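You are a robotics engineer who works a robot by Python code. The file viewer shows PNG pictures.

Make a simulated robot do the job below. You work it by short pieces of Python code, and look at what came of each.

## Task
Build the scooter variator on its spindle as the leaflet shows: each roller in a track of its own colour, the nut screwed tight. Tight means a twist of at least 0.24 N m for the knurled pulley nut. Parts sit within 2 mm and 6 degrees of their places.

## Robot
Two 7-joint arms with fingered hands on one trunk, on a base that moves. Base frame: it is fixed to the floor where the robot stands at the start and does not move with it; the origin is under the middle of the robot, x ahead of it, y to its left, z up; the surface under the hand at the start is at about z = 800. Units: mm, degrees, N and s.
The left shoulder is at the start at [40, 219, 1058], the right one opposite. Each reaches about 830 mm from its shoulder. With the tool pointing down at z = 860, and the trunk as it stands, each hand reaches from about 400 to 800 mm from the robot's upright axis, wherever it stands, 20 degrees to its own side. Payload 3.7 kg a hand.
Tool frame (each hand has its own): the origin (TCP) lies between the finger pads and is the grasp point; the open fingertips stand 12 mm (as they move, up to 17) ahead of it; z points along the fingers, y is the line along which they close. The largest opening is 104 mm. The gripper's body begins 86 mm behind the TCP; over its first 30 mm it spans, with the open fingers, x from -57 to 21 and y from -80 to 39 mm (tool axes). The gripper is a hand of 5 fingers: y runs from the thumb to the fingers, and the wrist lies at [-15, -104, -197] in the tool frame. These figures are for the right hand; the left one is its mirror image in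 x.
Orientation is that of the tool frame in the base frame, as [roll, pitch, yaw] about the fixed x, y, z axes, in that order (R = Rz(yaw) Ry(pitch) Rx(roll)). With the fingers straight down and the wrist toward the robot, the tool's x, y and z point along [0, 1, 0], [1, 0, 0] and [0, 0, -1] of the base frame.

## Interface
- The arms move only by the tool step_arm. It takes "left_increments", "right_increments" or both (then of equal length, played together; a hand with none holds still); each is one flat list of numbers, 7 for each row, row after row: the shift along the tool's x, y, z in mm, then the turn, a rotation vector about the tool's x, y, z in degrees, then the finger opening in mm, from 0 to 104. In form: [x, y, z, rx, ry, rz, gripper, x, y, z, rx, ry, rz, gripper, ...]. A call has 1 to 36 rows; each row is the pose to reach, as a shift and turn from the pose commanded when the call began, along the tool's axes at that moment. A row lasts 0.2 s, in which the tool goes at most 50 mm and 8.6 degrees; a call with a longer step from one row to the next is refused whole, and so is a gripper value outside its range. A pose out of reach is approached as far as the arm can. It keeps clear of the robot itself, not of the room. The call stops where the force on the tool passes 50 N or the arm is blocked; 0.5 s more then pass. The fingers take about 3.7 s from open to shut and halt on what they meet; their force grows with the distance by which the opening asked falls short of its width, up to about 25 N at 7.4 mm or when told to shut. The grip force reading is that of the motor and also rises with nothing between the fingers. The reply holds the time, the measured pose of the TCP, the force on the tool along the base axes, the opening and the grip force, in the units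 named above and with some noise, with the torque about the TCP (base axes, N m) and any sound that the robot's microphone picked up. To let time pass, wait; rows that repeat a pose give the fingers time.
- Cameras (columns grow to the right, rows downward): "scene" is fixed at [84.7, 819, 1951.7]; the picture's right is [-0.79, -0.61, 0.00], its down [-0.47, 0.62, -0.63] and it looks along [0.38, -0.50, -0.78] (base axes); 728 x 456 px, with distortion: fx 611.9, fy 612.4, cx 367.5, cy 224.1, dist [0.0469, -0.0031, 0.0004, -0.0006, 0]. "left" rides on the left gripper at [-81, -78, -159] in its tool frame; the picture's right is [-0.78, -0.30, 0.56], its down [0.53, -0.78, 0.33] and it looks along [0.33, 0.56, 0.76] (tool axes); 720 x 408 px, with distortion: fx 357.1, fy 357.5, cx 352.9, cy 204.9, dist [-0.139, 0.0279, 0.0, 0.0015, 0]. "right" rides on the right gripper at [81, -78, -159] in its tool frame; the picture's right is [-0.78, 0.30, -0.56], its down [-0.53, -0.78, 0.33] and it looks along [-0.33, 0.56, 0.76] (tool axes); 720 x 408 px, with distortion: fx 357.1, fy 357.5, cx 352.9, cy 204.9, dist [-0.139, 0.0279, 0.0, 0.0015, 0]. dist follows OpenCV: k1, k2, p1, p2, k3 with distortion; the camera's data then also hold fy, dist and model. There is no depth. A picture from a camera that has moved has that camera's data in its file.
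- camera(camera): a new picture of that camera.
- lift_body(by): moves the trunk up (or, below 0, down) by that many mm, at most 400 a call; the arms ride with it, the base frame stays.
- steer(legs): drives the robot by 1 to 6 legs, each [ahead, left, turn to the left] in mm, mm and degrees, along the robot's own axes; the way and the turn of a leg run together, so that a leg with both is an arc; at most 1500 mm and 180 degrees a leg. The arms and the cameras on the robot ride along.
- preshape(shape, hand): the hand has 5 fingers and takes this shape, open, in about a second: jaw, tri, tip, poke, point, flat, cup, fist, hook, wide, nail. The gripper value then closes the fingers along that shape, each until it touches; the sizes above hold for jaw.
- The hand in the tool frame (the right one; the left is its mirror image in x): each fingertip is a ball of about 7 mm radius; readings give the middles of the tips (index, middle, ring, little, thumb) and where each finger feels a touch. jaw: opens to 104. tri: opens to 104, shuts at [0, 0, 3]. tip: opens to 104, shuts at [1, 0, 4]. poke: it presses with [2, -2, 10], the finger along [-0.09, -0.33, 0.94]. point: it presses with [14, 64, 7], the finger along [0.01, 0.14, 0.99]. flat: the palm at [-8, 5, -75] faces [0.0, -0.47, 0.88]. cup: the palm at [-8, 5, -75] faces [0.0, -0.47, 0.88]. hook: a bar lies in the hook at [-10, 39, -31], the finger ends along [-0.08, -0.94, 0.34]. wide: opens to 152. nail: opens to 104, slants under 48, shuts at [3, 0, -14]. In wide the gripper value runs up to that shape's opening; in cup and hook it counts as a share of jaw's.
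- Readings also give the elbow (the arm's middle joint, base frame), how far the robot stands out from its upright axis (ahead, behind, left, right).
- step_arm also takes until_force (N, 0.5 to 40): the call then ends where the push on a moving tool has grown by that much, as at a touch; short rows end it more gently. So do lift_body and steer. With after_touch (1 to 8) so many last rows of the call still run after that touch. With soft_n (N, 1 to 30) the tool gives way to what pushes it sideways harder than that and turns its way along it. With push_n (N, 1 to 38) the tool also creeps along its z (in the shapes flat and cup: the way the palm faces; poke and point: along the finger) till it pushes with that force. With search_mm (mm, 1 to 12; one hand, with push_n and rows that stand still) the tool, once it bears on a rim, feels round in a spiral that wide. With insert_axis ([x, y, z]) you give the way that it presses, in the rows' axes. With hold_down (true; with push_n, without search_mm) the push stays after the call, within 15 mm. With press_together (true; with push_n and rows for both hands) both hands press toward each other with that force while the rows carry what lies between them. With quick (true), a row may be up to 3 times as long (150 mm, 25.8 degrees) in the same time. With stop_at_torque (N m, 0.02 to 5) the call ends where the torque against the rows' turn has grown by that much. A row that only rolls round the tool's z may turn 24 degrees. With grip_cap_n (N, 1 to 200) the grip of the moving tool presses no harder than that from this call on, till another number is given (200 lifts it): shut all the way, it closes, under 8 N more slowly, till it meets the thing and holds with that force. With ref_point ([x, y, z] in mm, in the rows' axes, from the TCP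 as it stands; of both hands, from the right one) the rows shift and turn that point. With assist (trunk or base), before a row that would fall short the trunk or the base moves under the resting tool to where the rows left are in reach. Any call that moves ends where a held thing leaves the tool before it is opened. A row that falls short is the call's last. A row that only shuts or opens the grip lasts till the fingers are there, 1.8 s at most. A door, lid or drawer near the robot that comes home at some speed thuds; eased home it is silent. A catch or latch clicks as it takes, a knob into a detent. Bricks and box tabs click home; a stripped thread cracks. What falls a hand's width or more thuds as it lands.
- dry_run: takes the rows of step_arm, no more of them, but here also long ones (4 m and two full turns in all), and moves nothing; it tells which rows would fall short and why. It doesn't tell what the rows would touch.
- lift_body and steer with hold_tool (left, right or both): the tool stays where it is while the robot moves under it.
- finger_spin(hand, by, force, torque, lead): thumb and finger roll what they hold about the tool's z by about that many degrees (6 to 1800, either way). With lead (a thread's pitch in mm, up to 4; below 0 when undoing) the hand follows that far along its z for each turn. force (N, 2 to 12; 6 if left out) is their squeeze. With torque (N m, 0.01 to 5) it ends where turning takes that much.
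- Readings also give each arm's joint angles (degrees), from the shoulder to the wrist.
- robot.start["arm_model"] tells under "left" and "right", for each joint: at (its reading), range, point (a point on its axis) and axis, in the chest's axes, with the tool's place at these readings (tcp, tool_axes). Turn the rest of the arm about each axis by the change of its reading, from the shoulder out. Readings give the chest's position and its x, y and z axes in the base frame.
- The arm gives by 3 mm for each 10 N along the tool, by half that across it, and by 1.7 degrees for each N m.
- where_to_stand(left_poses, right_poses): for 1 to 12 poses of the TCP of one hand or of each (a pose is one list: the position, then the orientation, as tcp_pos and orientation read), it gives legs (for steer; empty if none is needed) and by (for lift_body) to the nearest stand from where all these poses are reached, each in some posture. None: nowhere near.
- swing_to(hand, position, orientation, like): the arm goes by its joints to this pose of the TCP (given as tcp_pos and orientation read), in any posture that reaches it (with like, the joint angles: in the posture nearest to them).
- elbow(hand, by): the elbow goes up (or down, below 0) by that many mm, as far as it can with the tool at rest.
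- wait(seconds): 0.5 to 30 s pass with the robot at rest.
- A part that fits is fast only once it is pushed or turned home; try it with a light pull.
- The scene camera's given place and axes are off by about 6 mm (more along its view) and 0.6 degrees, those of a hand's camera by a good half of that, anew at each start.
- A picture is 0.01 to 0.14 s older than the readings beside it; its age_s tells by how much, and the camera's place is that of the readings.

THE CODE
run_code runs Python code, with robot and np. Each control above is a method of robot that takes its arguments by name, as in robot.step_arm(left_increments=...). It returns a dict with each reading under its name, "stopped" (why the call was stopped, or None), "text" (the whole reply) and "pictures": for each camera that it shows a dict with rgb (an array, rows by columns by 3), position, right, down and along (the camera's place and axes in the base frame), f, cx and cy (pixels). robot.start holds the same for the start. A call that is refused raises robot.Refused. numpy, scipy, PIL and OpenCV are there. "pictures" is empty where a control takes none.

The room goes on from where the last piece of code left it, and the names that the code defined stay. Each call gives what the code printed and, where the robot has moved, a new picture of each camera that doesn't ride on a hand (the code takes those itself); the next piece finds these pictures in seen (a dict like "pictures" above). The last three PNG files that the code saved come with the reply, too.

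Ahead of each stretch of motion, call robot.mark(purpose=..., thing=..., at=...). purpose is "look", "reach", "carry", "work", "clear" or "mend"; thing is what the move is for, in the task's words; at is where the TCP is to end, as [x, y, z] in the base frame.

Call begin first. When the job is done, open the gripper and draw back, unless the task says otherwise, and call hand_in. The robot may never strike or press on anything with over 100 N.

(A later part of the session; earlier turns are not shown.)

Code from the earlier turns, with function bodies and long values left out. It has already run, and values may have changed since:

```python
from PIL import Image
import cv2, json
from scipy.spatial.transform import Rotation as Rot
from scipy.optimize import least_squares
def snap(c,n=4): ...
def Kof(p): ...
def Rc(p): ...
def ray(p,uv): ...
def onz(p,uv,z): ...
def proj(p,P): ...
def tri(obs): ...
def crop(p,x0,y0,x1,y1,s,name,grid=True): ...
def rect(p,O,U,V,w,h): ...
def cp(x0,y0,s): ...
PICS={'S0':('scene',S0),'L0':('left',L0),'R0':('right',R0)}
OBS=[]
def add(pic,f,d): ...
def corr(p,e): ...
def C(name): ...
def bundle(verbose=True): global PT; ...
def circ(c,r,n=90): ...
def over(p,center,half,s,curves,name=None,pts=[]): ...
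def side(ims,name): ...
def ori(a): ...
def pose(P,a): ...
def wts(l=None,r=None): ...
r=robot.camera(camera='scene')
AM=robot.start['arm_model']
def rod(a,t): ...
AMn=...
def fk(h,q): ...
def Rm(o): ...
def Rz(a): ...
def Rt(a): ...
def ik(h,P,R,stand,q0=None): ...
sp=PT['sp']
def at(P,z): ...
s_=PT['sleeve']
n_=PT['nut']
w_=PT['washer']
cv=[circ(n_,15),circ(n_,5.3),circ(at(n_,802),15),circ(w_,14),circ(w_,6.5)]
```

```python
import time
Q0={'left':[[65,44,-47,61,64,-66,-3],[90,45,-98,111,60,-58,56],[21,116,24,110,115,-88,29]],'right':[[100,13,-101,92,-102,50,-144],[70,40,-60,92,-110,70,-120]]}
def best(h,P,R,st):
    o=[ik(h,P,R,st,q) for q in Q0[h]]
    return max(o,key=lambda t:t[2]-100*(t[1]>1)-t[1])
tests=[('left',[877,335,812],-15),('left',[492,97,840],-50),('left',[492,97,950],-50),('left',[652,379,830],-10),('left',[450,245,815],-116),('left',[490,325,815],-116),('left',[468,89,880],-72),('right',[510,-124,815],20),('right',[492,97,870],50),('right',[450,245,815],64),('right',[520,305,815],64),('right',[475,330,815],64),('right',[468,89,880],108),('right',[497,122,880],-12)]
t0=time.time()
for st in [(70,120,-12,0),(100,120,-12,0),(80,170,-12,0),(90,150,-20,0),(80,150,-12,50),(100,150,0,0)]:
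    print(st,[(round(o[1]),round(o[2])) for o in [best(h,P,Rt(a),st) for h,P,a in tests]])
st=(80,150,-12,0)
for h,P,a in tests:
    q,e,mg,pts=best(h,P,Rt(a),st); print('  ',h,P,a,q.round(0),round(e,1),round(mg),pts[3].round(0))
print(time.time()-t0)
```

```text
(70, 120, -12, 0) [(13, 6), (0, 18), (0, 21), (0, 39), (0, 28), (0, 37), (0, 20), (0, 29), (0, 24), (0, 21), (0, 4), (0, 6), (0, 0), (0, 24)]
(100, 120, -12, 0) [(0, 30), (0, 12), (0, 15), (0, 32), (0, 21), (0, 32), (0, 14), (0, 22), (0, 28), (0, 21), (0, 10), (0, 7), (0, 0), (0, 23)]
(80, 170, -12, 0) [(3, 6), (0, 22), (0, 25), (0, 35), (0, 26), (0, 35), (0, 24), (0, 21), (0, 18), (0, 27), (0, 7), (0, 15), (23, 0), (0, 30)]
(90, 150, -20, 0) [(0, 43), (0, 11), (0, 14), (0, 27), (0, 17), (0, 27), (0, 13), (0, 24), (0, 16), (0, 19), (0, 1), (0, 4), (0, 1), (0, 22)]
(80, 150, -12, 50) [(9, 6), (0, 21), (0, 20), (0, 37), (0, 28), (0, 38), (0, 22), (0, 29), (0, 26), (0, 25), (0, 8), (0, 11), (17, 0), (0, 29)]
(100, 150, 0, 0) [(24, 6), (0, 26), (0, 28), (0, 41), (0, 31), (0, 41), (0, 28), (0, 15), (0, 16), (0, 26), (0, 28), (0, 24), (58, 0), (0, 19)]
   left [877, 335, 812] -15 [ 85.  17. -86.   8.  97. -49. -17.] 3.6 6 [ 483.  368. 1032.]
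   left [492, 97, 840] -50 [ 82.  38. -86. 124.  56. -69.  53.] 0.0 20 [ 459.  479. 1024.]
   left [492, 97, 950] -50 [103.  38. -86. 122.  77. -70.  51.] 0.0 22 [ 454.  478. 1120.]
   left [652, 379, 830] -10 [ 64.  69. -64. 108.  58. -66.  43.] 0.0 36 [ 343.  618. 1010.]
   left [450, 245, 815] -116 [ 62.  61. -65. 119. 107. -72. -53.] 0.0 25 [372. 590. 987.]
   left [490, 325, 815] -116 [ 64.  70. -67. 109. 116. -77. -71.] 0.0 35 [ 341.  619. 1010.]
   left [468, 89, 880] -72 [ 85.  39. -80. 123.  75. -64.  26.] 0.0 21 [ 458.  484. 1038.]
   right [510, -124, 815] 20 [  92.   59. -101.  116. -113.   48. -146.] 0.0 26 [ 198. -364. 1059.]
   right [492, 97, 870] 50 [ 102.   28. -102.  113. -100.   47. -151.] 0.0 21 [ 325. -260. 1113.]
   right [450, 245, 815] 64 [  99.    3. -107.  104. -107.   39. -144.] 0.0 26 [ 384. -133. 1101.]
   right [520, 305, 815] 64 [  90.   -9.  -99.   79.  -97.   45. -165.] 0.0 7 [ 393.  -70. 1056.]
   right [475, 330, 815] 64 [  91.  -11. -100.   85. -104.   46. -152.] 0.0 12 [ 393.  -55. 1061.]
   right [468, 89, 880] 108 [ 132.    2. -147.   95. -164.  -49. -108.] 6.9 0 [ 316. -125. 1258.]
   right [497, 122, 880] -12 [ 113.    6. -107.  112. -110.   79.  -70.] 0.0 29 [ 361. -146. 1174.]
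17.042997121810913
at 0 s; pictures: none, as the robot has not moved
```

```python
ST=dict(robot.start)
def upd(r,show=None):
    global ST
    if 'left_tcp_pos' in r or 'right_tcp_pos' in r: ST.update(r)
    if show=='all': print(r['text'])
    elif show:
        for h in show.split():
            print(h,'t',r.get('clock'),'stop',r['stopped'],'pos',ST[h+'_tcp_pos'],'ori',ST[h+'_orientation'],'F',ST[h+'_ft_force'],'T',ST[h+'_ft_torque'],'w',ST[h+'_width'],'gf',ST[h+'_grasp_force'])
            print('   tips',np.array(ST[h+'_fingertips']).tolist(),'q',ST[h+'_joint angles'])
        ex={k:v for k,v in r.items() if k not in robot.start}
        if ex: print('   extra',ex)
    return r
robot.mark(purpose='reach',thing='fixed pulley face',at=[877,335,812])
r=upd(robot.steer(legs=[[87,175,-12]]),'all')
r=upd(robot.preshape(shape='wide',hand='left'),'left')
def take(name,c,n=4,save=None):
    PICS[name]=(c,snap(c,n))
    if save: 
        im=PICS[name][1]['rgb']; Image.fromarray(cv2.resize(im,None,fx=2,fy=2,interpolation=cv2.INTER_CUBIC)).save(save)
take('L1','left',6,'a.png');take('R1','right',6,'b.png');take('S1','scene',6)
```

```text
clock: 2.2
left_tcp_pos: [495.7, 454.5, 1158.6]
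left_orientation: [-180.0, 0.1, 78.1]
left_ft_force: [-0.8, 0.0, 0.4]
left_ft_torque: [0.0, 0.0, -0.02]
left_width: 103.9
left_grasp_force: 0.0
left_shape: jaw
left_fingertips: [[-6.6, 58.5, 2.6], [11.3, 58.8, 4.0], [27.3, 59.8, 0.9], [43.0, 57.7, -19.0], [0.4, -58.9, 2.2]]
left_joint angles: [21.3, 115.8, 24.2, 110.1, 115.5, -87.6, 28.5]
left_elbow: [211.4, 654.4, 1199.3]
right_tcp_pos: [524.5, 97.1, 1080.9]
right_orientation: [-179.9, 0.2, 78.0]
right_ft_force: [0.0, 0.2, 0.4]
right_ft_torque: [0.02, 0.01, 0.02]
right_width: 103.8
right_grasp_force: 0.2
right_shape: jaw
right_fingertips: [[6.2, 57.5, 2.1], [-11.5, 59.0, 4.0], [-27.9, 58.9, 0.7], [-43.1, 57.2, -19.0], [0.2, -59.0, 1.7]]
right_joint angles: [115.4, 14.3, -75.3, 100.7, -99.0, 103.6, -96.1]
right_elbow: [357.7, -173.2, 1196.5]
trunk travel left (down, up): [-295.0, 176.0]
robot x, y, heading: [102.0, 167.2, -12.2]
stands out: [501.0, 401.0, 580.0, 336.0]
chest position: [104.0, 168.0, 1057.6]
chest axes: [[0.9786, -0.2058, -0.0005], [0.2058, 0.9786, -0.0018], [0.0009, 0.0017, 1.0]]
left t 3.1 stop None pos [495.6, 454.6, 1158.5] ori [-180.0, 0.1, 78.1] F [0.6, -0.1, -0.8] T [0.01, -0.01, 0.0] w 150.6 gf 0.1
   tips [[-6.3, 80.8, -12.5], [10.7, 81.5, -11.6], [28.6, 79.2, -13.1], [45.1, 73.8, -32.1], [-0.5, -84.5, -14.3]] q [21.3, 115.7, 24.1, 110.1, 115.5, -87.6, 28.5]
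at 3 s; pictures: scene, a.png, b.png
```

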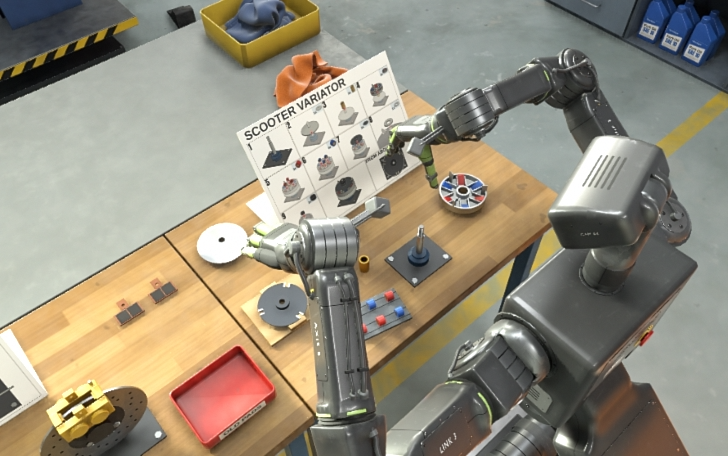

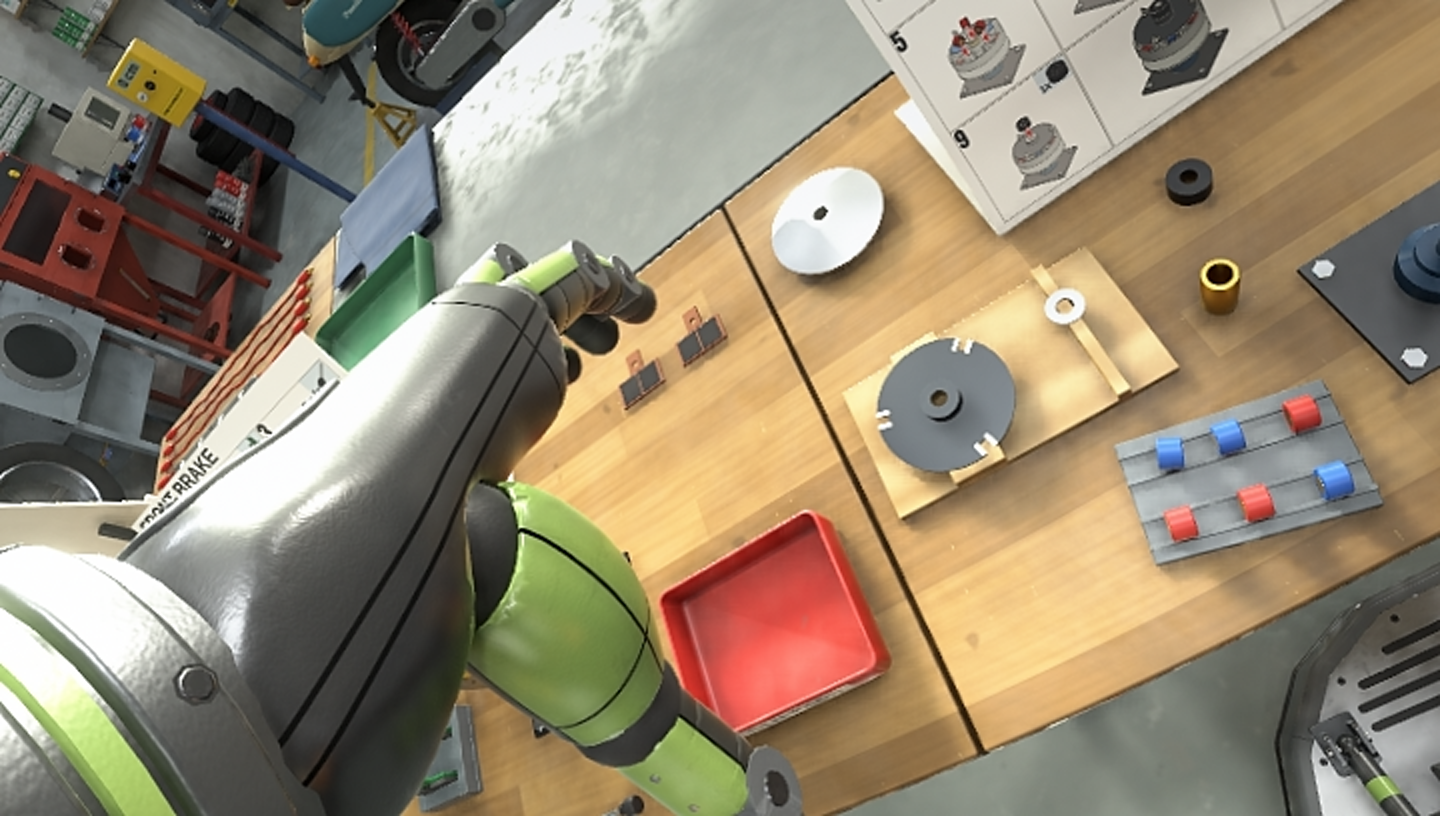

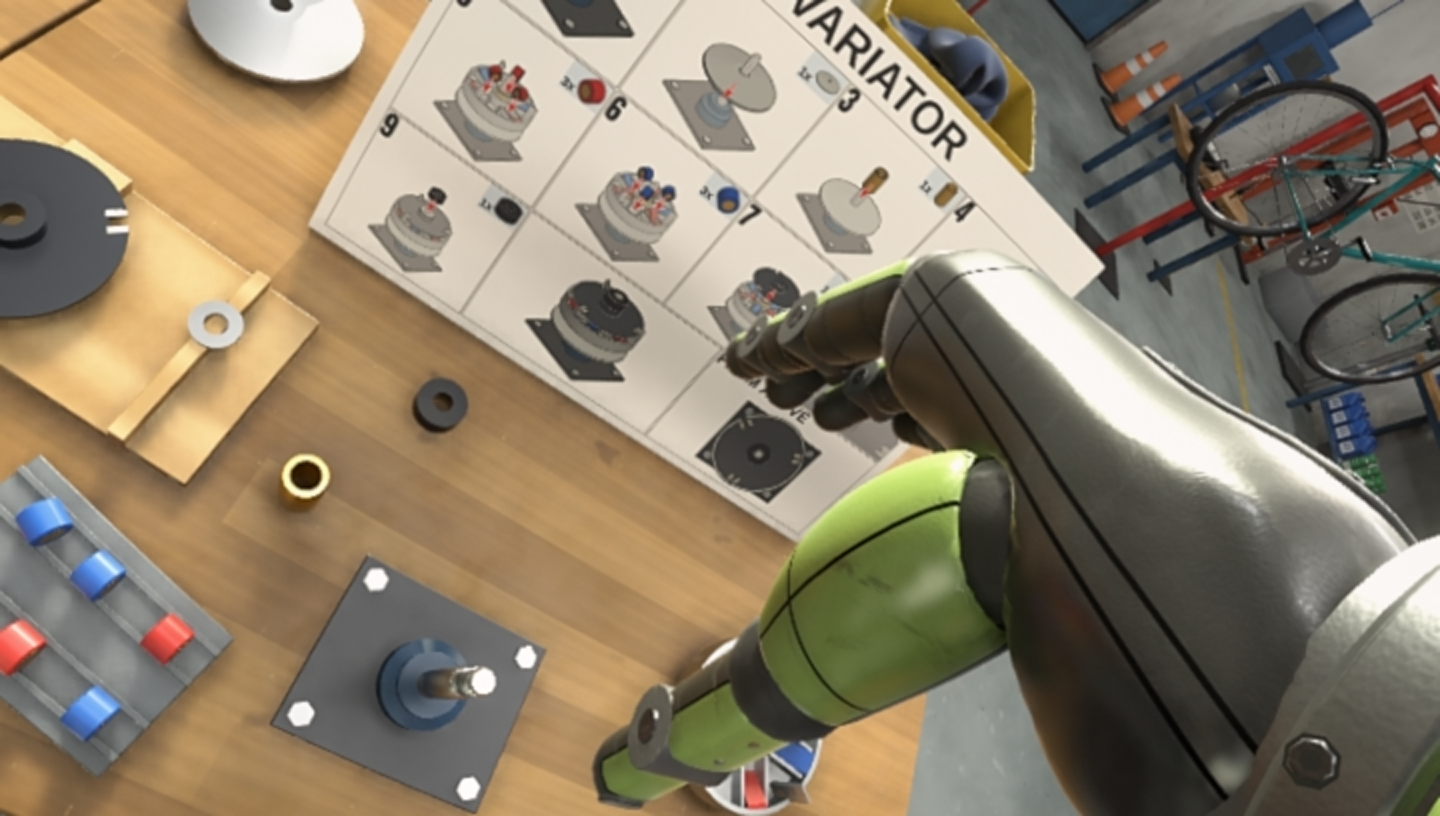

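```python
from scipy.ndimage import map_coordinates
from scipy.optimize import minimize
def samp(p,P):
    q=proj(p,P); im=p['rgb'].astype(np.float32)
    return np.stack([map_coordinates(im[...,i],[q[:,1],q[:,0]],order=1,mode='nearest') for i in range(3)],1)
def fitc(p,c,r,pol,rng=3,arc=None,dr=1.0,w=(.3,.4,.3),fixr=False):
    # pol=+1: bright inside
    c=np.array(c,float); t=np.radians(np.arange(0,360,6) if arc is None else arc); U=np.stack([np.cos(t),np.sin(t),0*t],1)
    g=p['rgb'].astype(np.float32)@np.float32(w)
    def sm(P):
        q=proj(p,P); return map_coordinates(g,[q[:,1],q[:,0]],order=1,mode='nearest')
    def sc(x):
        cc=c+[x[0],x[1],0]; rr=r+(0 if fixr else x[2])
        return -pol*np.mean(np.tanh((sm(cc+U*(rr-dr))-sm(cc+U*(rr+dr)))/80))+0.01*x[2]**2
    gs=[(a,b,0) for a in np.arange(-rng,rng+.1,1) for b in np.arange(-rng,rng+.1,1)]
    x=np.array(min(gs,key=sc)); s=minimize(sc,x,method='Nelder-Mead',options=dict(xatol=.02,fatol=1e-5,initial_simplex=np.vstack([x,x+.5*np.eye(3)])))
    return c+[s.x[0],s.x[1],0],r+s.x[2],-s.fun
def top(p,c,half,s,a=0):
    # top view: up = +x(base) turned by a, right = -y
    R=Rz(a); ex=R[:,0];ey=R[:,1]; n=int(2*half*s)
    return rect(p,np.array(c)+half*ex+half*ey,-2*half*ey,-2*half*ex,n,n)
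ROUND=dict(b1=(6.5,1),b2=(6.5,1),b3=(6.5,1),b4=(6.5,1),sp=(5.2,1),sleeve=(7.3,-1),washer=(14,1),nut=(5.5,-1),fixed=(7.2,-1),ramp=(6.3,-1))
def auto(pic,names,ref='L0',out=None,rng=4):
    p=C(pic); ims=[]
    for n in names:
        P=PT[n]
        if n in ROUND:
            c,r,s=fitc(p,P,*ROUND[n],rng=rng,w=(0,0,1) if n=='washer' else (.3,.4,.3))
        else:
            rf=[o for o in OBS if o[1]==n and o[0]==ref] or [o for o in OBS if o[1]==n]
            P0=onz(C(rf[0][0]),rf[0][2],P[2])
            T=top(C(rf[0][0]),P0,8,6); I=top(p,P,8+rng,6)
            m=cv2.matchTemplate(I,T,cv2.TM_CCOEFF_NORMED); _,s,_,l=cv2.minMaxLoc(m)
            c=P+[-(l[1]/6-rng),-(l[0]/6-rng),0]
        OBS[:]=[o for o in OBS if not(o[0]==pic and o[1]==n)]
        OBS.append((pic,n,proj(p,c)[0]))
        im=top(p,c,16,4).copy(); cv2.drawMarker(im,(64,64),(255,0,0),cv2.MARKER_CROSS,10,1); cv2.putText(im,f"{pic} {n}",(2,12),0,.4,(0,255,0),1);cv2.putText(im,f"{c[0]-P[0]:.1f} {c[1]-P[1]:.1f}",(2,122),0,.4,(0,255,0),1); ims.append(im)
    return ims
def mont(ims,name,n=11):
    ims=ims+[ims[0]*0]*(-len(ims)%n) if len(ims)>n else ims
    Image.fromarray(np.vstack([np.hstack(ims[i:i+n]) for i in range(0,len(ims),n)])).save(name)
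ims=auto('L1','b1 b2 sleeve washer nut fixed bFL bFR bNL bNR tFL tFR tNL tNR w1a w1b w2a w2b'.split())
ims+=auto('R1','b1 b2 b3 b4 sp sleeve washer bFR bNR tFL tFR tNR w2a w2b'.split(),'R0')
ims+=auto('S1','b1 b2 b4 sp'.split())
mont(ims,'a.png')
```

```text
at 3 s; pictures: a.png
```

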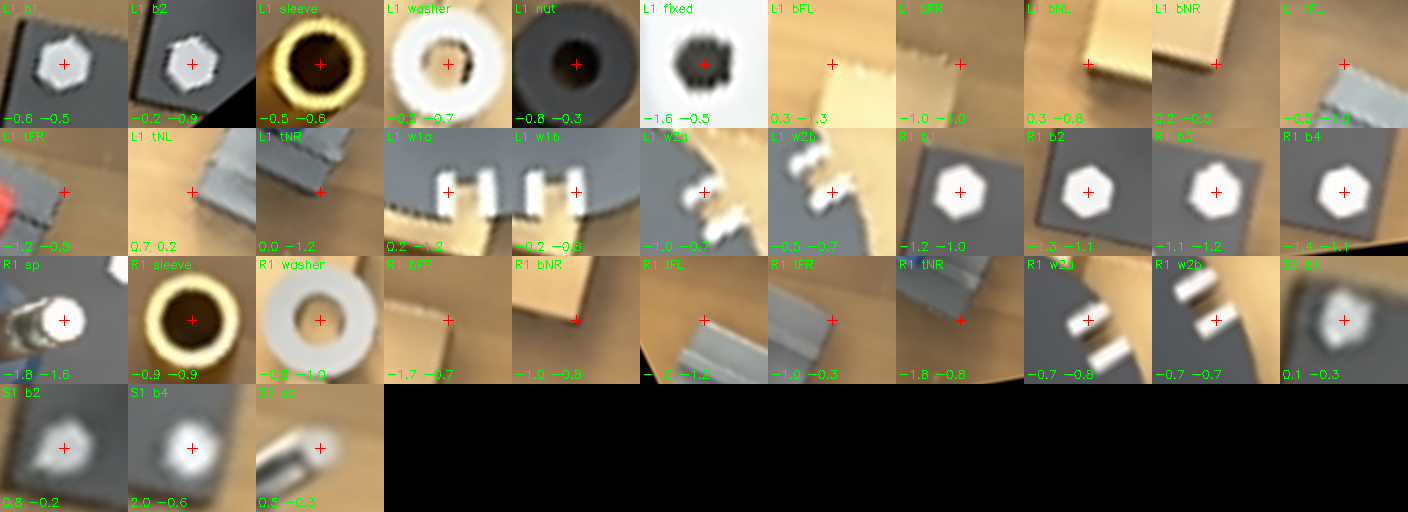

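```python
OBS[:]=[o for o in OBS if o[0]!='S1']
bundle(False)
for n in 'sp fixed sleeve nut washer ramp hub b1'.split(): print(n,PT[n].round(1))
from scipy.interpolate import PchipInterpolator
from scipy.spatial.transform import Slerp
from scipy.ndimage import gaussian_filter1d
GRIP={'left':150.,'right':104.}
def cur(h): return np.array(ST[h+'_tcp_pos'],float),Rm(ST[h+'_orientation'])
def dense(h,wps,v,w,sm):
    P,R=cur(h); Ps=[P];Rs=[R];G=[GRIP[h]]
    for wp in wps:
        Ps.append(np.array(wp[0],float)); Rs.append(Rs[-1] if wp[1] is None else Rt(wp[1]) if np.isscalar(wp[1]) else wp[1]); G.append(wp[2] if len(wp)>2 and wp[2] is not None else G[-1])
    rv=np.array([Rot.from_matrix(R.T@x).as_rotvec(degrees=True) for x in Rs])
    for i in range(1,len(rv)):
        n=np.linalg.norm(rv[i])
        if n>90:
            alt=rv[i]*(1-360/n)
            if np.linalg.norm(alt-rv[i-1])<np.linalg.norm(rv[i]-rv[i-1]): rv[i]=alt
    X=np.hstack([(np.array(Ps)-P)@R,rv,np.array(G)[:,None]])
    d=np.diff(X,axis=0); T=np.concatenate([[0],np.cumsum(np.maximum(np.maximum(np.linalg.norm(d[:,:3],axis=1)/v,np.linalg.norm(d[:,3:6],axis=1)/w),.05))])
    t=np.arange(-3*sm-.02,T[-1]+3*sm+.04,.02); Y=np.stack([np.interp(t,T,X[:,i]) for i in range(7)],1)
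    Y=gaussian_filter1d(Y,sm/.02,axis=0,mode='nearest',truncate=2.5)
    k=(t>=-1.5*sm)&(t<=T[-1]+2*sm); Y=Y[k];Y[-1]=X[-1];Y[0]=X[0]
    return Y,t[k][-1]-t[k][0]
def rows_of(Y,n): 
    s=np.linspace(0,len(Y)-1,n+1)[1:]; return np.stack([np.interp(s,np.arange(len(Y)),Y[:,i]) for i in range(7)],1)
def go(left=None,right=None,v=40,w=7.5,sm=.5,dry=False,show=True,nmin=1,hold=0,**kw):
    D={h:dense(h,x,v,w,sm) for h,x in (('left',left),('right',right)) if x}
    n=max(nmin,int(np.ceil(max(d[1] for d in D.values()))))
    RW={h:rows_of(d[0],n) for h,d in D.items()}
    RW={h:np.vstack([x]+[x[-1:]]*hold) for h,x in RW.items()}
    a={h+'_increments':[round(float(x),3) for x in RW[h].ravel()] for h in D}
    if dry: 
        r=robot.dry_run(**a); print(n,'rows:',r['text']); return r
    r=robot.step_arm(**a,**kw)
    for h in D: GRIP[h]=float(RW[h][-1,6])
    return upd(r,' '.join(D) if show else None)
def rel(h,rows,show=True,**kw):
    rows=np.array(rows,float); r=robot.step_arm(**{h+'_increments':[round(float(x),3) for x in rows.ravel()]},**kw); GRIP[h]=float(rows[-1,6]); return upd(r,h if show else None)
f=PT['fixed']
go(left=[([f[0]-40,f[1]+25,930],-20,140),([f[0],f[1],870],-22,138)],dry=True)
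go(left=[([f[0]-40,f[1]+25,930],-20,140),([f[0],f[1],870],-22,138),([f[0],f[1],812],-22,138),([f[0],f[1],870],-22),([700,320,960],-30),([492,97,960],-50),([492,97,840],-50)],dry=True)
```

```text
scene [-2.1  -1.19 10.54 -0.03  0.22  0.64] [3.55 3.27 5.16 0.17 0.16 0.19]
left [-3.18  0.17 -5.28 -0.13 -0.36 -0.07] [2.19 1.78 2.62 0.18 0.17 0.16]
right [-0.5   2.95  4.47 -0.03  0.23 -0.22] [1.7  1.8  2.59 0.15 0.18 0.16]
sp [489.1  97.3 924.9]
fixed [873.4 334.4 828. ]
sleeve [572.9 191.4 840.6]
nut [650.3 133.8 817.9]
washer [640.4 266.3 823.7]
ramp [649.3 377.8 834.8]
hub [ 506.3 -121.3  832.3]
b1 [537.7 137.1 811.4]
15 rows: left hand would fall short: row 13, 14, 15 (row 13: joint 1, 2 at its end (1 is at the shoulder); short by 16.0 mm and 0.0 degrees; another posture of the arm reaches the last pose; with assist the robot looks for a place from which the rows are in reach)
left fingertips at the last pose, as now bent (base frame): [[946.0, 299.0, 883.0], [953.0, 314.0, 882.0], [957.0, 331.0, 883.0], [958.0, 349.0, 903.0], [795.0, 366.0, 884.0]]
33 rows: left hand would fall short: row 13, 14, 15, 16, 17, 31, 32, 33 (row 13: joint 1, 2 at its end (1 is at the shoulder); short by 39.0 mm and 1.0 degrees; another posture of the arm reaches the last pose; with assist the robot looks for a place from which the rows are in reach)
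left fingertips at the last pose, as now bent (base frame): [[539.0, 31.0, 853.0], [553.0, 41.0, 852.0], [564.0, 55.0, 853.0], [574.0, 69.0, 873.0], [438.0, 161.0, 854.0]]
at 3 s; pictures: scene
```

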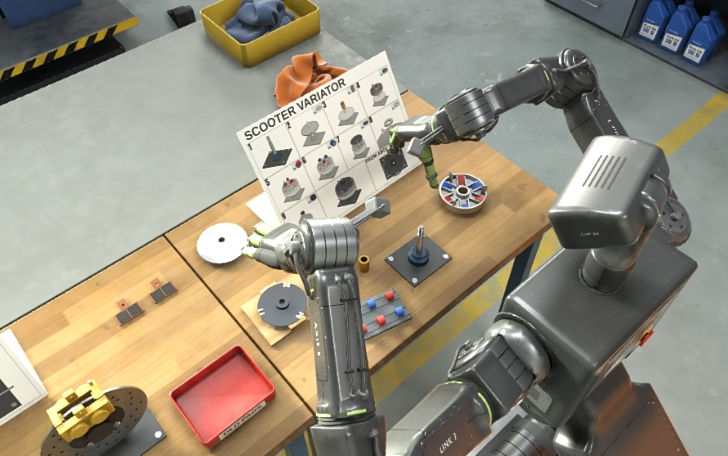

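```python
def stand(): 
    x,y,hd=ST['robot x, y, heading']; c=ST['chest position']; ax=ST['chest axes'][0]; return (c[0]-2.8,c[1]-3.7,np.degrees(np.arctan2(ax[1],ax[0])),c[2]-1057)
def fkw(h,q):
    p,R,pts=fk(h,q); A=np.array(ST['chest axes']).T;c=np.array(ST['chest position']); return A@p+c,A@R,pts@A.T+c
tgt=[825,365,950]
q,e,mg,pts=ik('left',tgt,Rt(-22),stand(),[80,50,-70,65,70,-65,25]); print(q.round(0),e,mg,pts[3].round(0))
qa=np.array(ST['left_joint angles'])
for s in np.linspace(0,1,11):
    p,R,pts=fkw('left',qa+(q-qa)*s); print(p.round(0),R[:,2].round(2),(p+R@[-81,-78,-159]).round(0),pts[3].round(0))
for lk in ([40,60,-25,65,80,-75,10],[60,55,-45,65,80,-75,10]):
    q2,e,mg,pts=ik('left',tgt,Rt(-22),stand(),lk); print(q2.round(0),e,mg,pts[3].round(0))
```

```text
[ 92.  43. -74.  57.  80. -68.   3.] 0.00021629906258723797 46.76347095674764 [ 469.  520. 1073.]
[ 494.  454. 1159.] [-0. -0. -1.] [ 401.  391. 1319.] [ 210.  656. 1200.]
[ 525.  494. 1149.] [ 0.03 -0.15 -0.99] [ 431.  450. 1314.] [ 217.  672. 1160.]
[ 558.  524. 1125.] [ 0.04 -0.27 -0.96] [ 464.  498. 1294.] [ 231.  681. 1121.]
[ 594.  541. 1093.] [ 0.04 -0.36 -0.93] [ 502.  529. 1264.] [ 254.  682. 1086.]
[ 631.  542. 1055.] [ 0.02 -0.42 -0.91] [ 542.  542. 1229.] [ 283.  676. 1057.]
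[ 670.  528. 1018.] [-0.   -0.45 -0.89] [ 584.  534. 1193.] [ 316.  662. 1036.]
[707. 500. 986.] [-0.04 -0.44 -0.9 ] [ 625.  508. 1162.] [ 351.  643. 1025.]
[741. 465. 960.] [-0.07 -0.38 -0.92] [ 660.  468. 1137.] [ 386.  618. 1023.]
[771. 427. 944.] [-0.08 -0.29 -0.95] [ 688.  420. 1120.] [ 419.  588. 1031.]
[799. 393. 940.] [-0.06 -0.16 -0.98] [ 709.  368. 1111.] [ 447.  555. 1048.]
[825. 365. 949.] [-0. -0. -1.] [ 722.  319. 1108.] [ 469.  520. 1072.]
[ 81.  39. -50.  57.  64. -78.  -0.] 0.003625835348950863 37.46651899857039 [ 476.  502. 1034.]
[ 85.  41. -58.  57.  69. -74.   1.] 0.009393378259821823 40.73307410002732 [ 474.  510. 1047.]
at 3 s; pictures: none, as the robot has not moved
```

```python
robot.mark(purpose='reach',thing='fixed pulley face',at=[874,334,815])
r=upd(robot.swing_to(hand='left',position=[840,355,925],orientation=ori(-22),like=[88,42,-72,57,76,-66,6]),'left')
take('L2','left',6,'a.png')
```

```text
left t 6.8 stop None pos [839.9, 354.8, 924.4] ori [-179.9, -0.1, 68.1] F [-0.5, -0.4, -0.3] T [0.01, 0.03, 0.01] w 152.2 gf 0.1
   tips [[-6.1, 82.3, -15.3], [9.8, 82.6, -13.4], [28.5, 83.7, -17.6], [46.2, 76.0, -35.5], [-0.1, -83.7, -14.7]] q [87.5, 39.5, -68.0, 53.4, 74.7, -68.1, 1.7]
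at 7 s; pictures: scene, a.png
```

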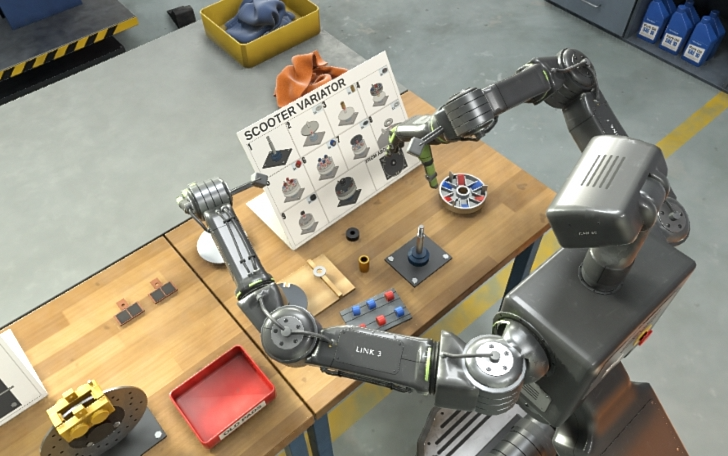

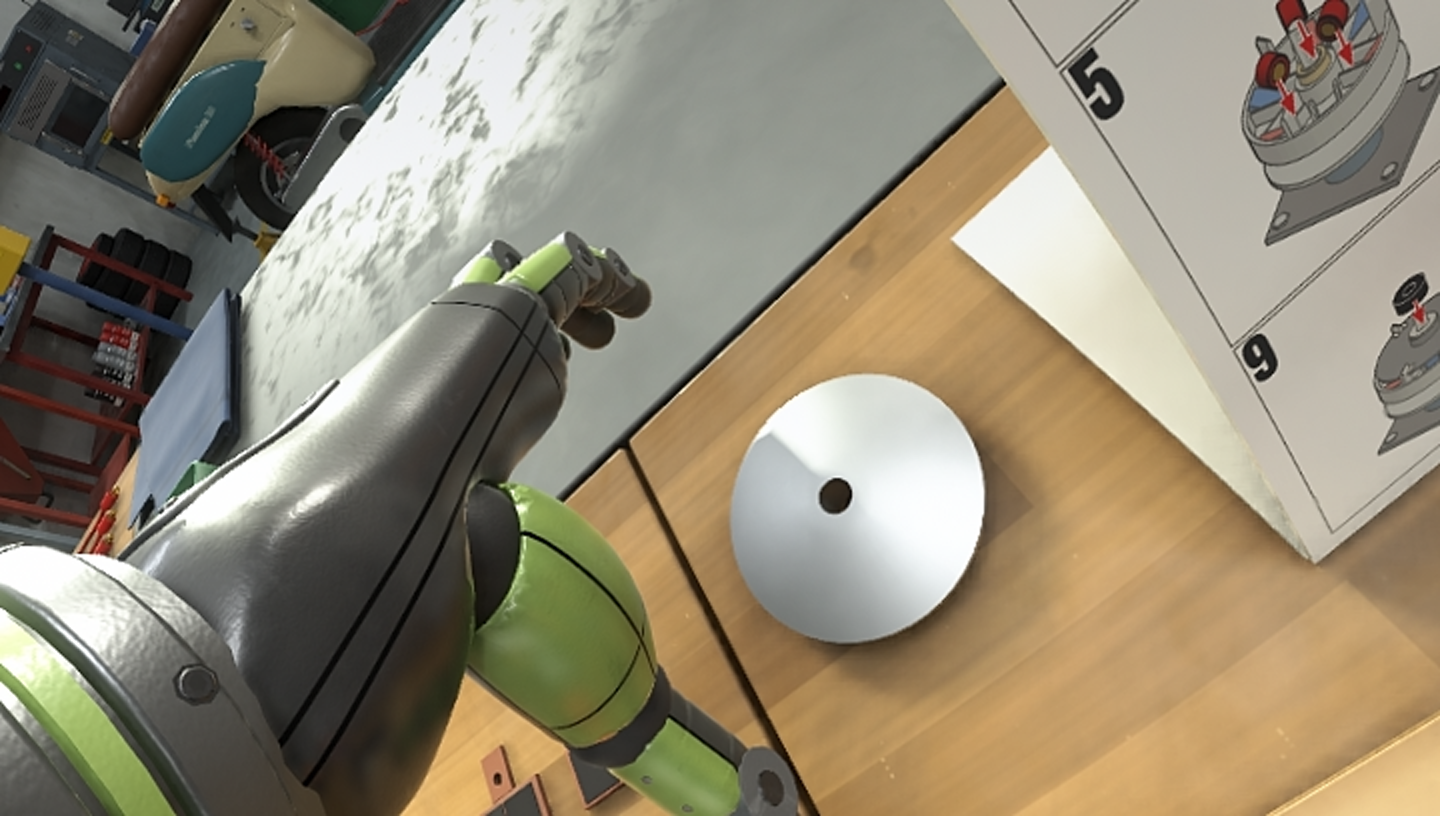

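```python
ims=auto('L2',['fixed'])
add('L2',cp(0,0,2),dict(foot=(951,239)));add('L1',cp(0,0,2),dict(foot=(894,109)));add('S0',cp(0,0,2),dict(foot=(492,409)))
bundle(False)
for n in 'sp fixed foot sleeve b1'.split(): print(n,PT[n].round(1),[(o[0],*np.round(proj(C(o[0]),PT[n])[0]-o[2],1).tolist()) for o in OBS if o[1]==n])
def ball(p,c,r):
    d=c-p['position'];d/=np.linalg.norm(d);u=np.cross(d,[0.3,0.5,1]);u/=np.linalg.norm(u);v=np.cross(d,u);t=np.linspace(0,2*np.pi,40)[:,None]
    return c+r*(np.cos(t)*u+np.sin(t)*v)
def tipsw(h):
    P,R=cur(h); return P+np.array(ST[h+'_fingertips'])@R.T
f=PT['fixed']
over(C('L2'),f-[0,0,12],80,6,[circ(f,7.2),circ(f-[0,0,12],58),circ(f-[0,0,15],58)],'a.png')
tl=tipsw('left');tr=tipsw('right')
side([over(C('L2'),tl[0],35,7,[ball(C('L2'),t,7) for t in tl]),over(C('R1'),tr[0],35,7,[ball(C('R1'),t,7) for t in tr]),over(C('R1'),tr[4],35,7,[ball(C('R1'),t,7) for t in tr])],'b.png')
```

```text
scene [-0.98 -0.26  7.88 -0.04  0.12  0.58] [3.33 3.18 4.5  0.16 0.15 0.18]
left [-2.72 -0.96 -5.95 -0.37 -0.51 -0.03] [2.   1.73 2.65 0.14 0.14 0.16]
right [-0.96  2.77  4.62  0.04  0.13 -0.26] [1.71 1.76 2.57 0.13 0.16 0.16]
sp [489.4  98.2 924.1] [('R0', 0.3, 0.3), ('L0', -0.1, -0.1), ('S0', 0.4, 0.0), ('R1', -0.3, -0.4)]
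fixed [874.  336.8 826.9] [('L0', -0.1, 0.0), ('S0', 0.0, 0.3), ('L1', -0.3, -0.1), ('L2', 0.2, -0.2)]
foot [919.9 214.3 808. ] [('L2', 0.2, -0.2), ('L1', -0.3, 1.1), ('S0', -0.0, -0.7)]
sleeve [573.2 192.7 839.5] [('R0', 0.3, 0.3), ('L0', -0.3, -0.1), ('S0', 0.1, 0.1), ('L1', -0.2, 0.2), ('R1', -0.2, -0.1)]
b1 [538.1 138.2 809.9] [('R0', 0.2, 0.3), ('L0', -0.1, 0.0), ('L1', -0.1, 0.2), ('R1', -0.2, -0.3)]
a.png crop 343 170 6
at 7 s; pictures: a.png, b.png
```

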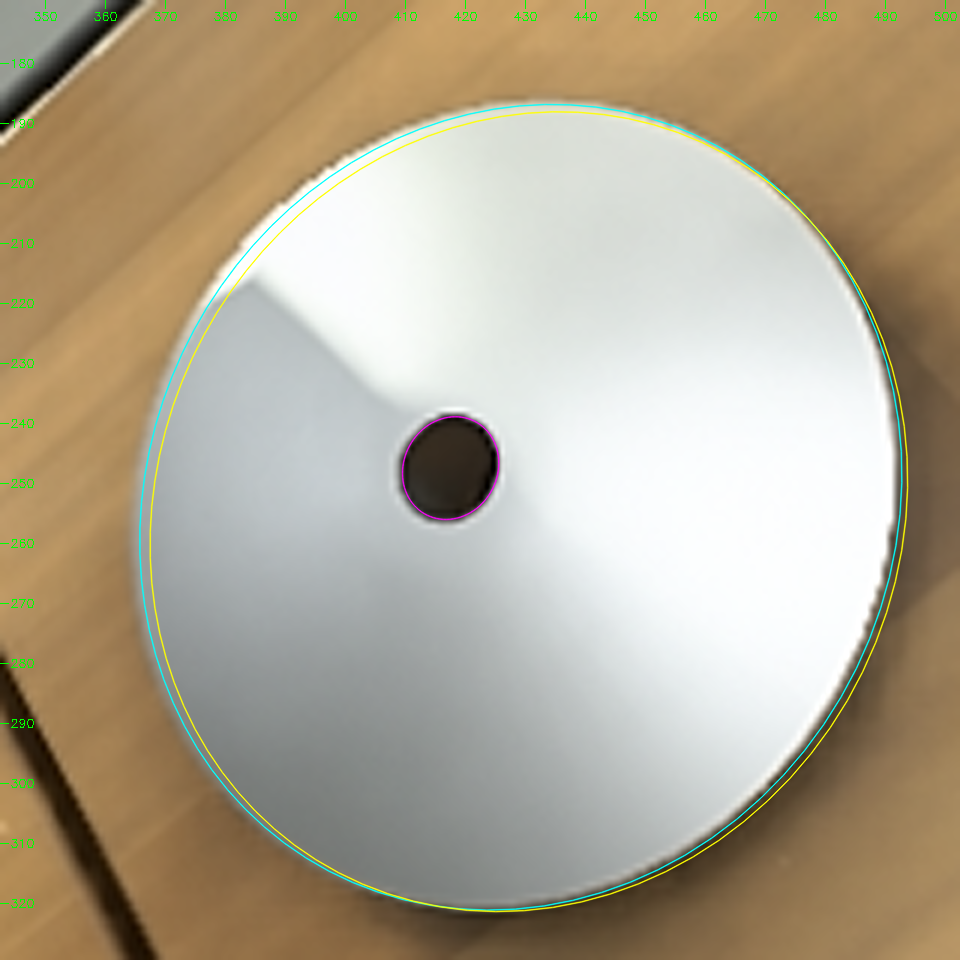

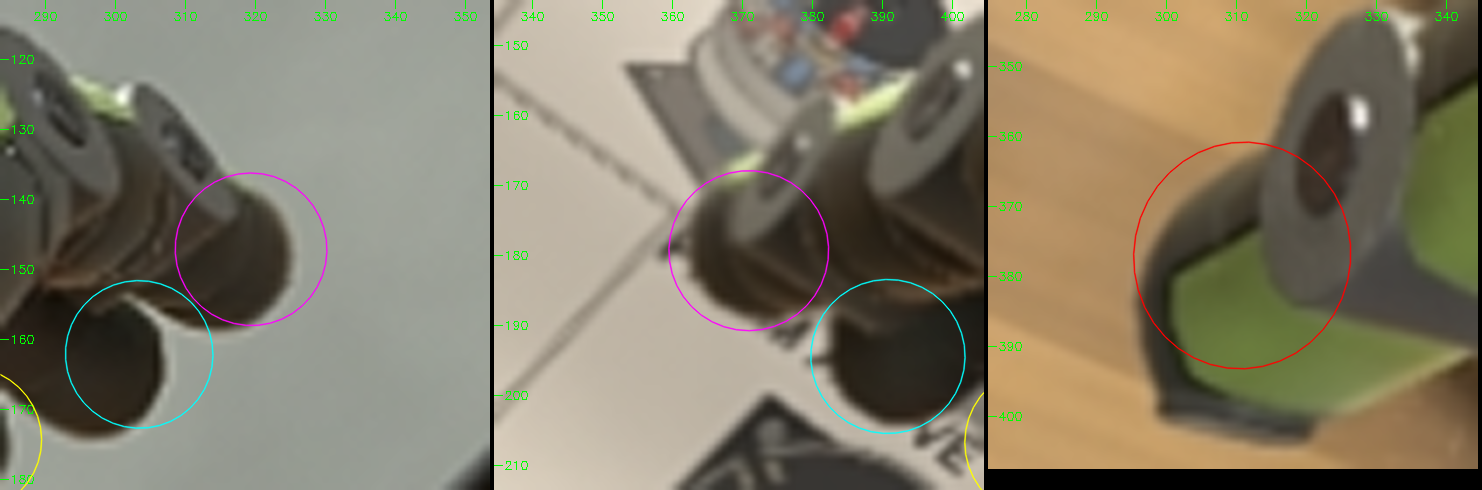

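```python
GRIP['left']=152
wp=[([870,335,860],-22,138),([872,333.8,813],-22,132)]
go(left=wp,v=25,dry=True)
r=go(left=wp,v=25)
take('L3','left',6,'a.png')
f=PT['fixed'];tl=tipsw('left')
over(C('L3'),f-[0,0,12],150,3,[circ(f,7.2),circ(f-[0,0,10.5],58)]+[ball(C('L3'),t,7) for t in tl],'b.png')
```

```text
7 rows: every row is in reach
left fingertips at the last pose, as now bent (base frame): [[946.0, 297.0, 829.0], [953.0, 313.0, 827.0], [961.0, 328.0, 831.0], [960.0, 348.0, 850.0], [794.0, 365.0, 829.0]]
left t 8.7 stop None pos [870.7, 333.5, 813.7] ori [-179.7, -0.1, 68.1] F [0.3, 0.8, 3.0] T [0.04, 0.16, -0.04] w 133.1 gf 0.0
   tips [[-6.3, 72.1, -6.2], [10.7, 72.6, -4.8], [26.8, 74.2, -9.2], [43.8, 70.2, -30.9], [0.0, -73.9, -7.3]] q [78.8, 29.1, -66.3, 35.9, 73.6, -56.0, -6.8]
   extra {'left_touch': [None, None, None, None, [-1.8, -75.4, -0.6]], "left joints allow a turn about the tool's z of": [10.0, -60.0]}
b.png crop 205 121 3
at 9 s; pictures: scene, a.png, b.png
```

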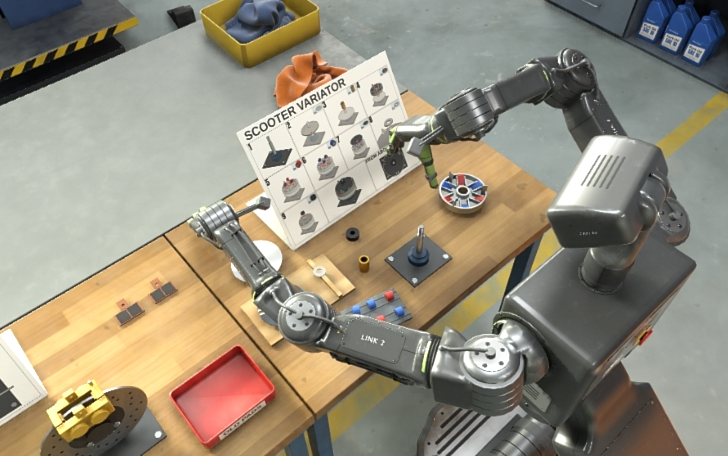

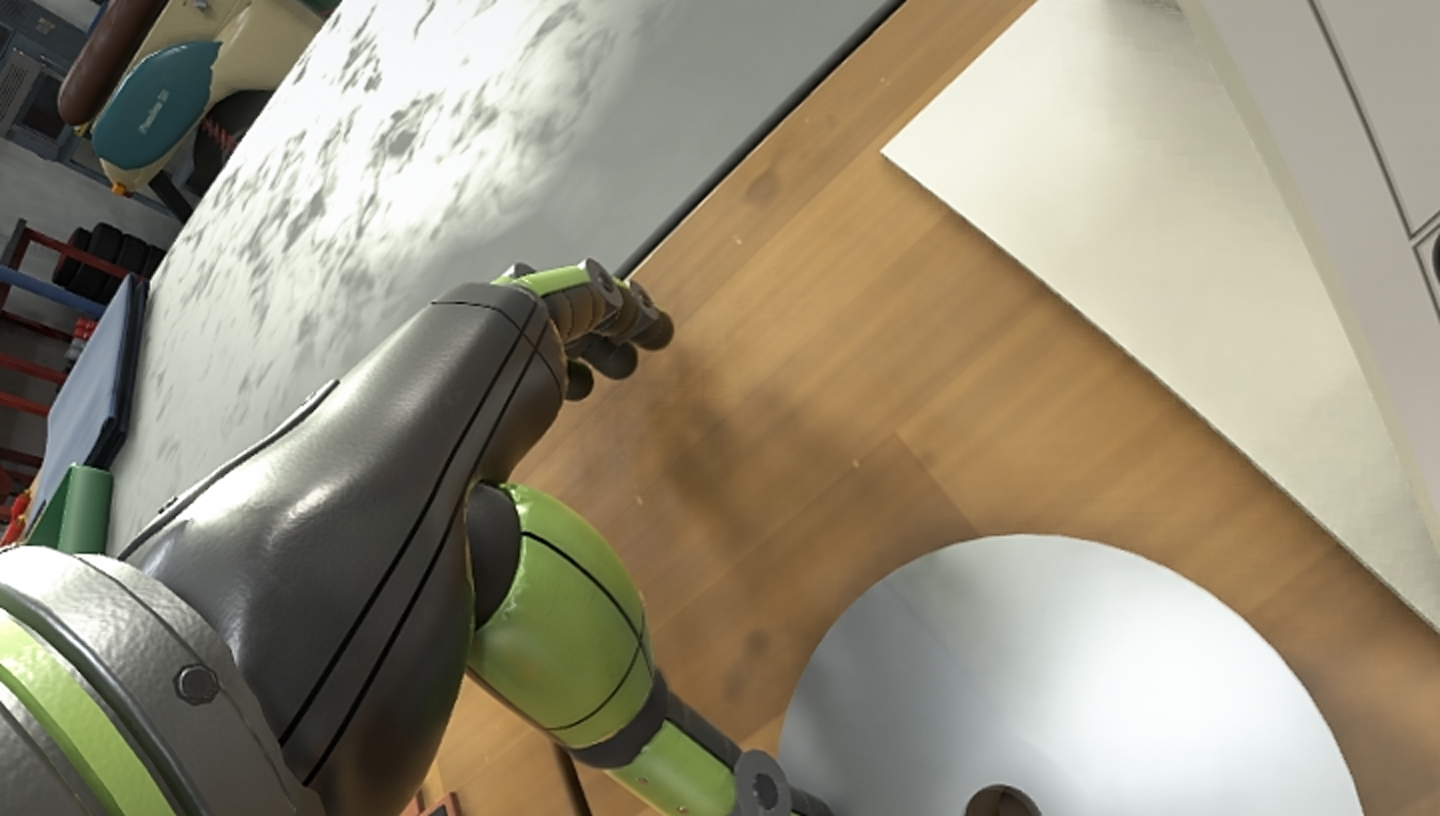

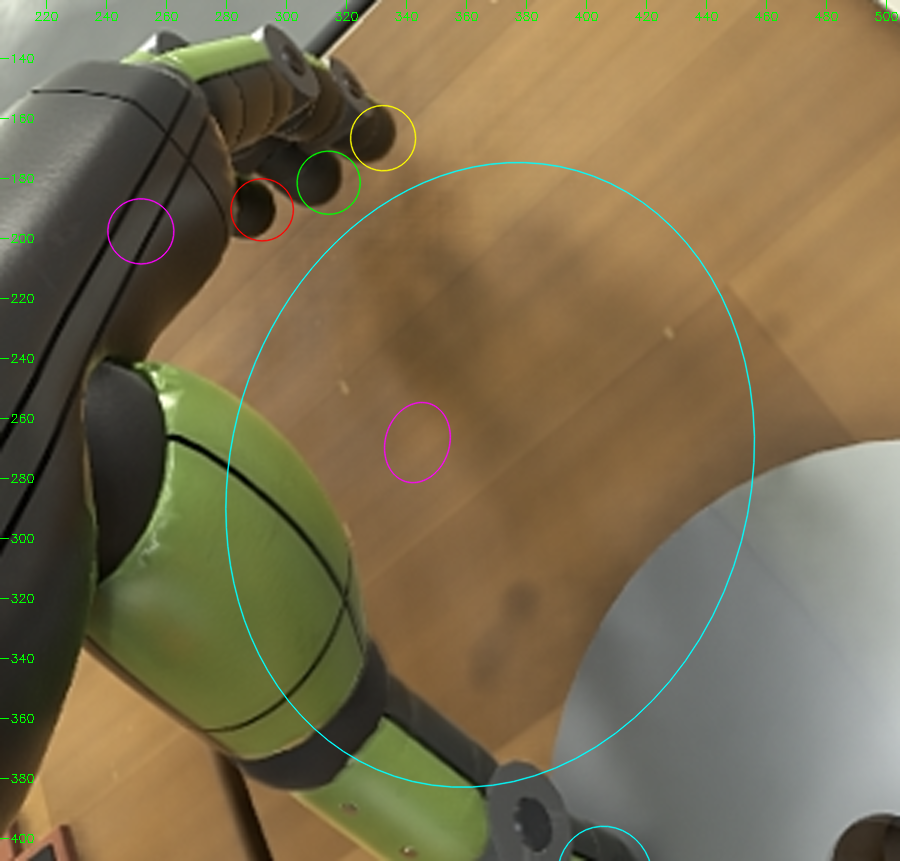

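```python
add('L3',cp(0,0,2),dict(foot=(880,151)))
add('L3',cp(0,0,2),dict(k1=(738,241),k2=(762,187)));add('L2',cp(0,0,2),dict(k1=(846,296),k2=(863,258)))
bundle(False); print(PT['k1'],PT['k2'],PT['foot'],PT['fixed'])
take('R2','right',4,'b.png');take('S2','scene',4);take('L3b','left',2)
z=PT['fixed'][2]
c=onz(C('L3'),(501,409),z);print(c)
t=np.arange(0,360,4);q=proj(C('L3'),np.array([c+[58*np.cos(np.radians(a)),58*np.sin(np.radians(a)),-10.5] for a in t]));arc=t[(q[:,1]<375)]
c2,r2,s=fitc(C('L3'),c-[0,0,10.5],58,1,rng=8,arc=arc,w=(-.7,0,1.2),dr=.7);print(c2,r2,s)
side([over(C('L3b'),c2,200,2,[circ(c2+[0,0,10.5],7.2),circ(c2,r2)]),over(C('R2'),c2,70,5,[circ(c2+[0,0,10.5],7.2),circ(c2,r2)])],'a.png')
```

```text
scene [-1.11 -0.02  8.9  -0.    0.13  0.58] [3.32 3.16 4.33 0.15 0.15 0.18]
left [-2.87 -0.85 -5.5  -0.3  -0.45 -0.09] [1.99 1.72 2.6  0.11 0.11 0.15]
right [-0.76  2.55  4.73  0.04  0.19 -0.28] [1.66 1.73 2.57 0.13 0.16 0.16]
[951.60827289 260.95922859 802.89516899] [955.64169158 240.92715017 805.71338465] [919.79780045 213.7996285  808.53693095] [874.0525822  336.08084436 827.27471367]
[776.1919894  326.33452963 827.27471367]
[774.50285623 325.8451033  816.77471367] 57.2289559564664 0.7265409800317366
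at 9 s; pictures: b.png, a.png
```

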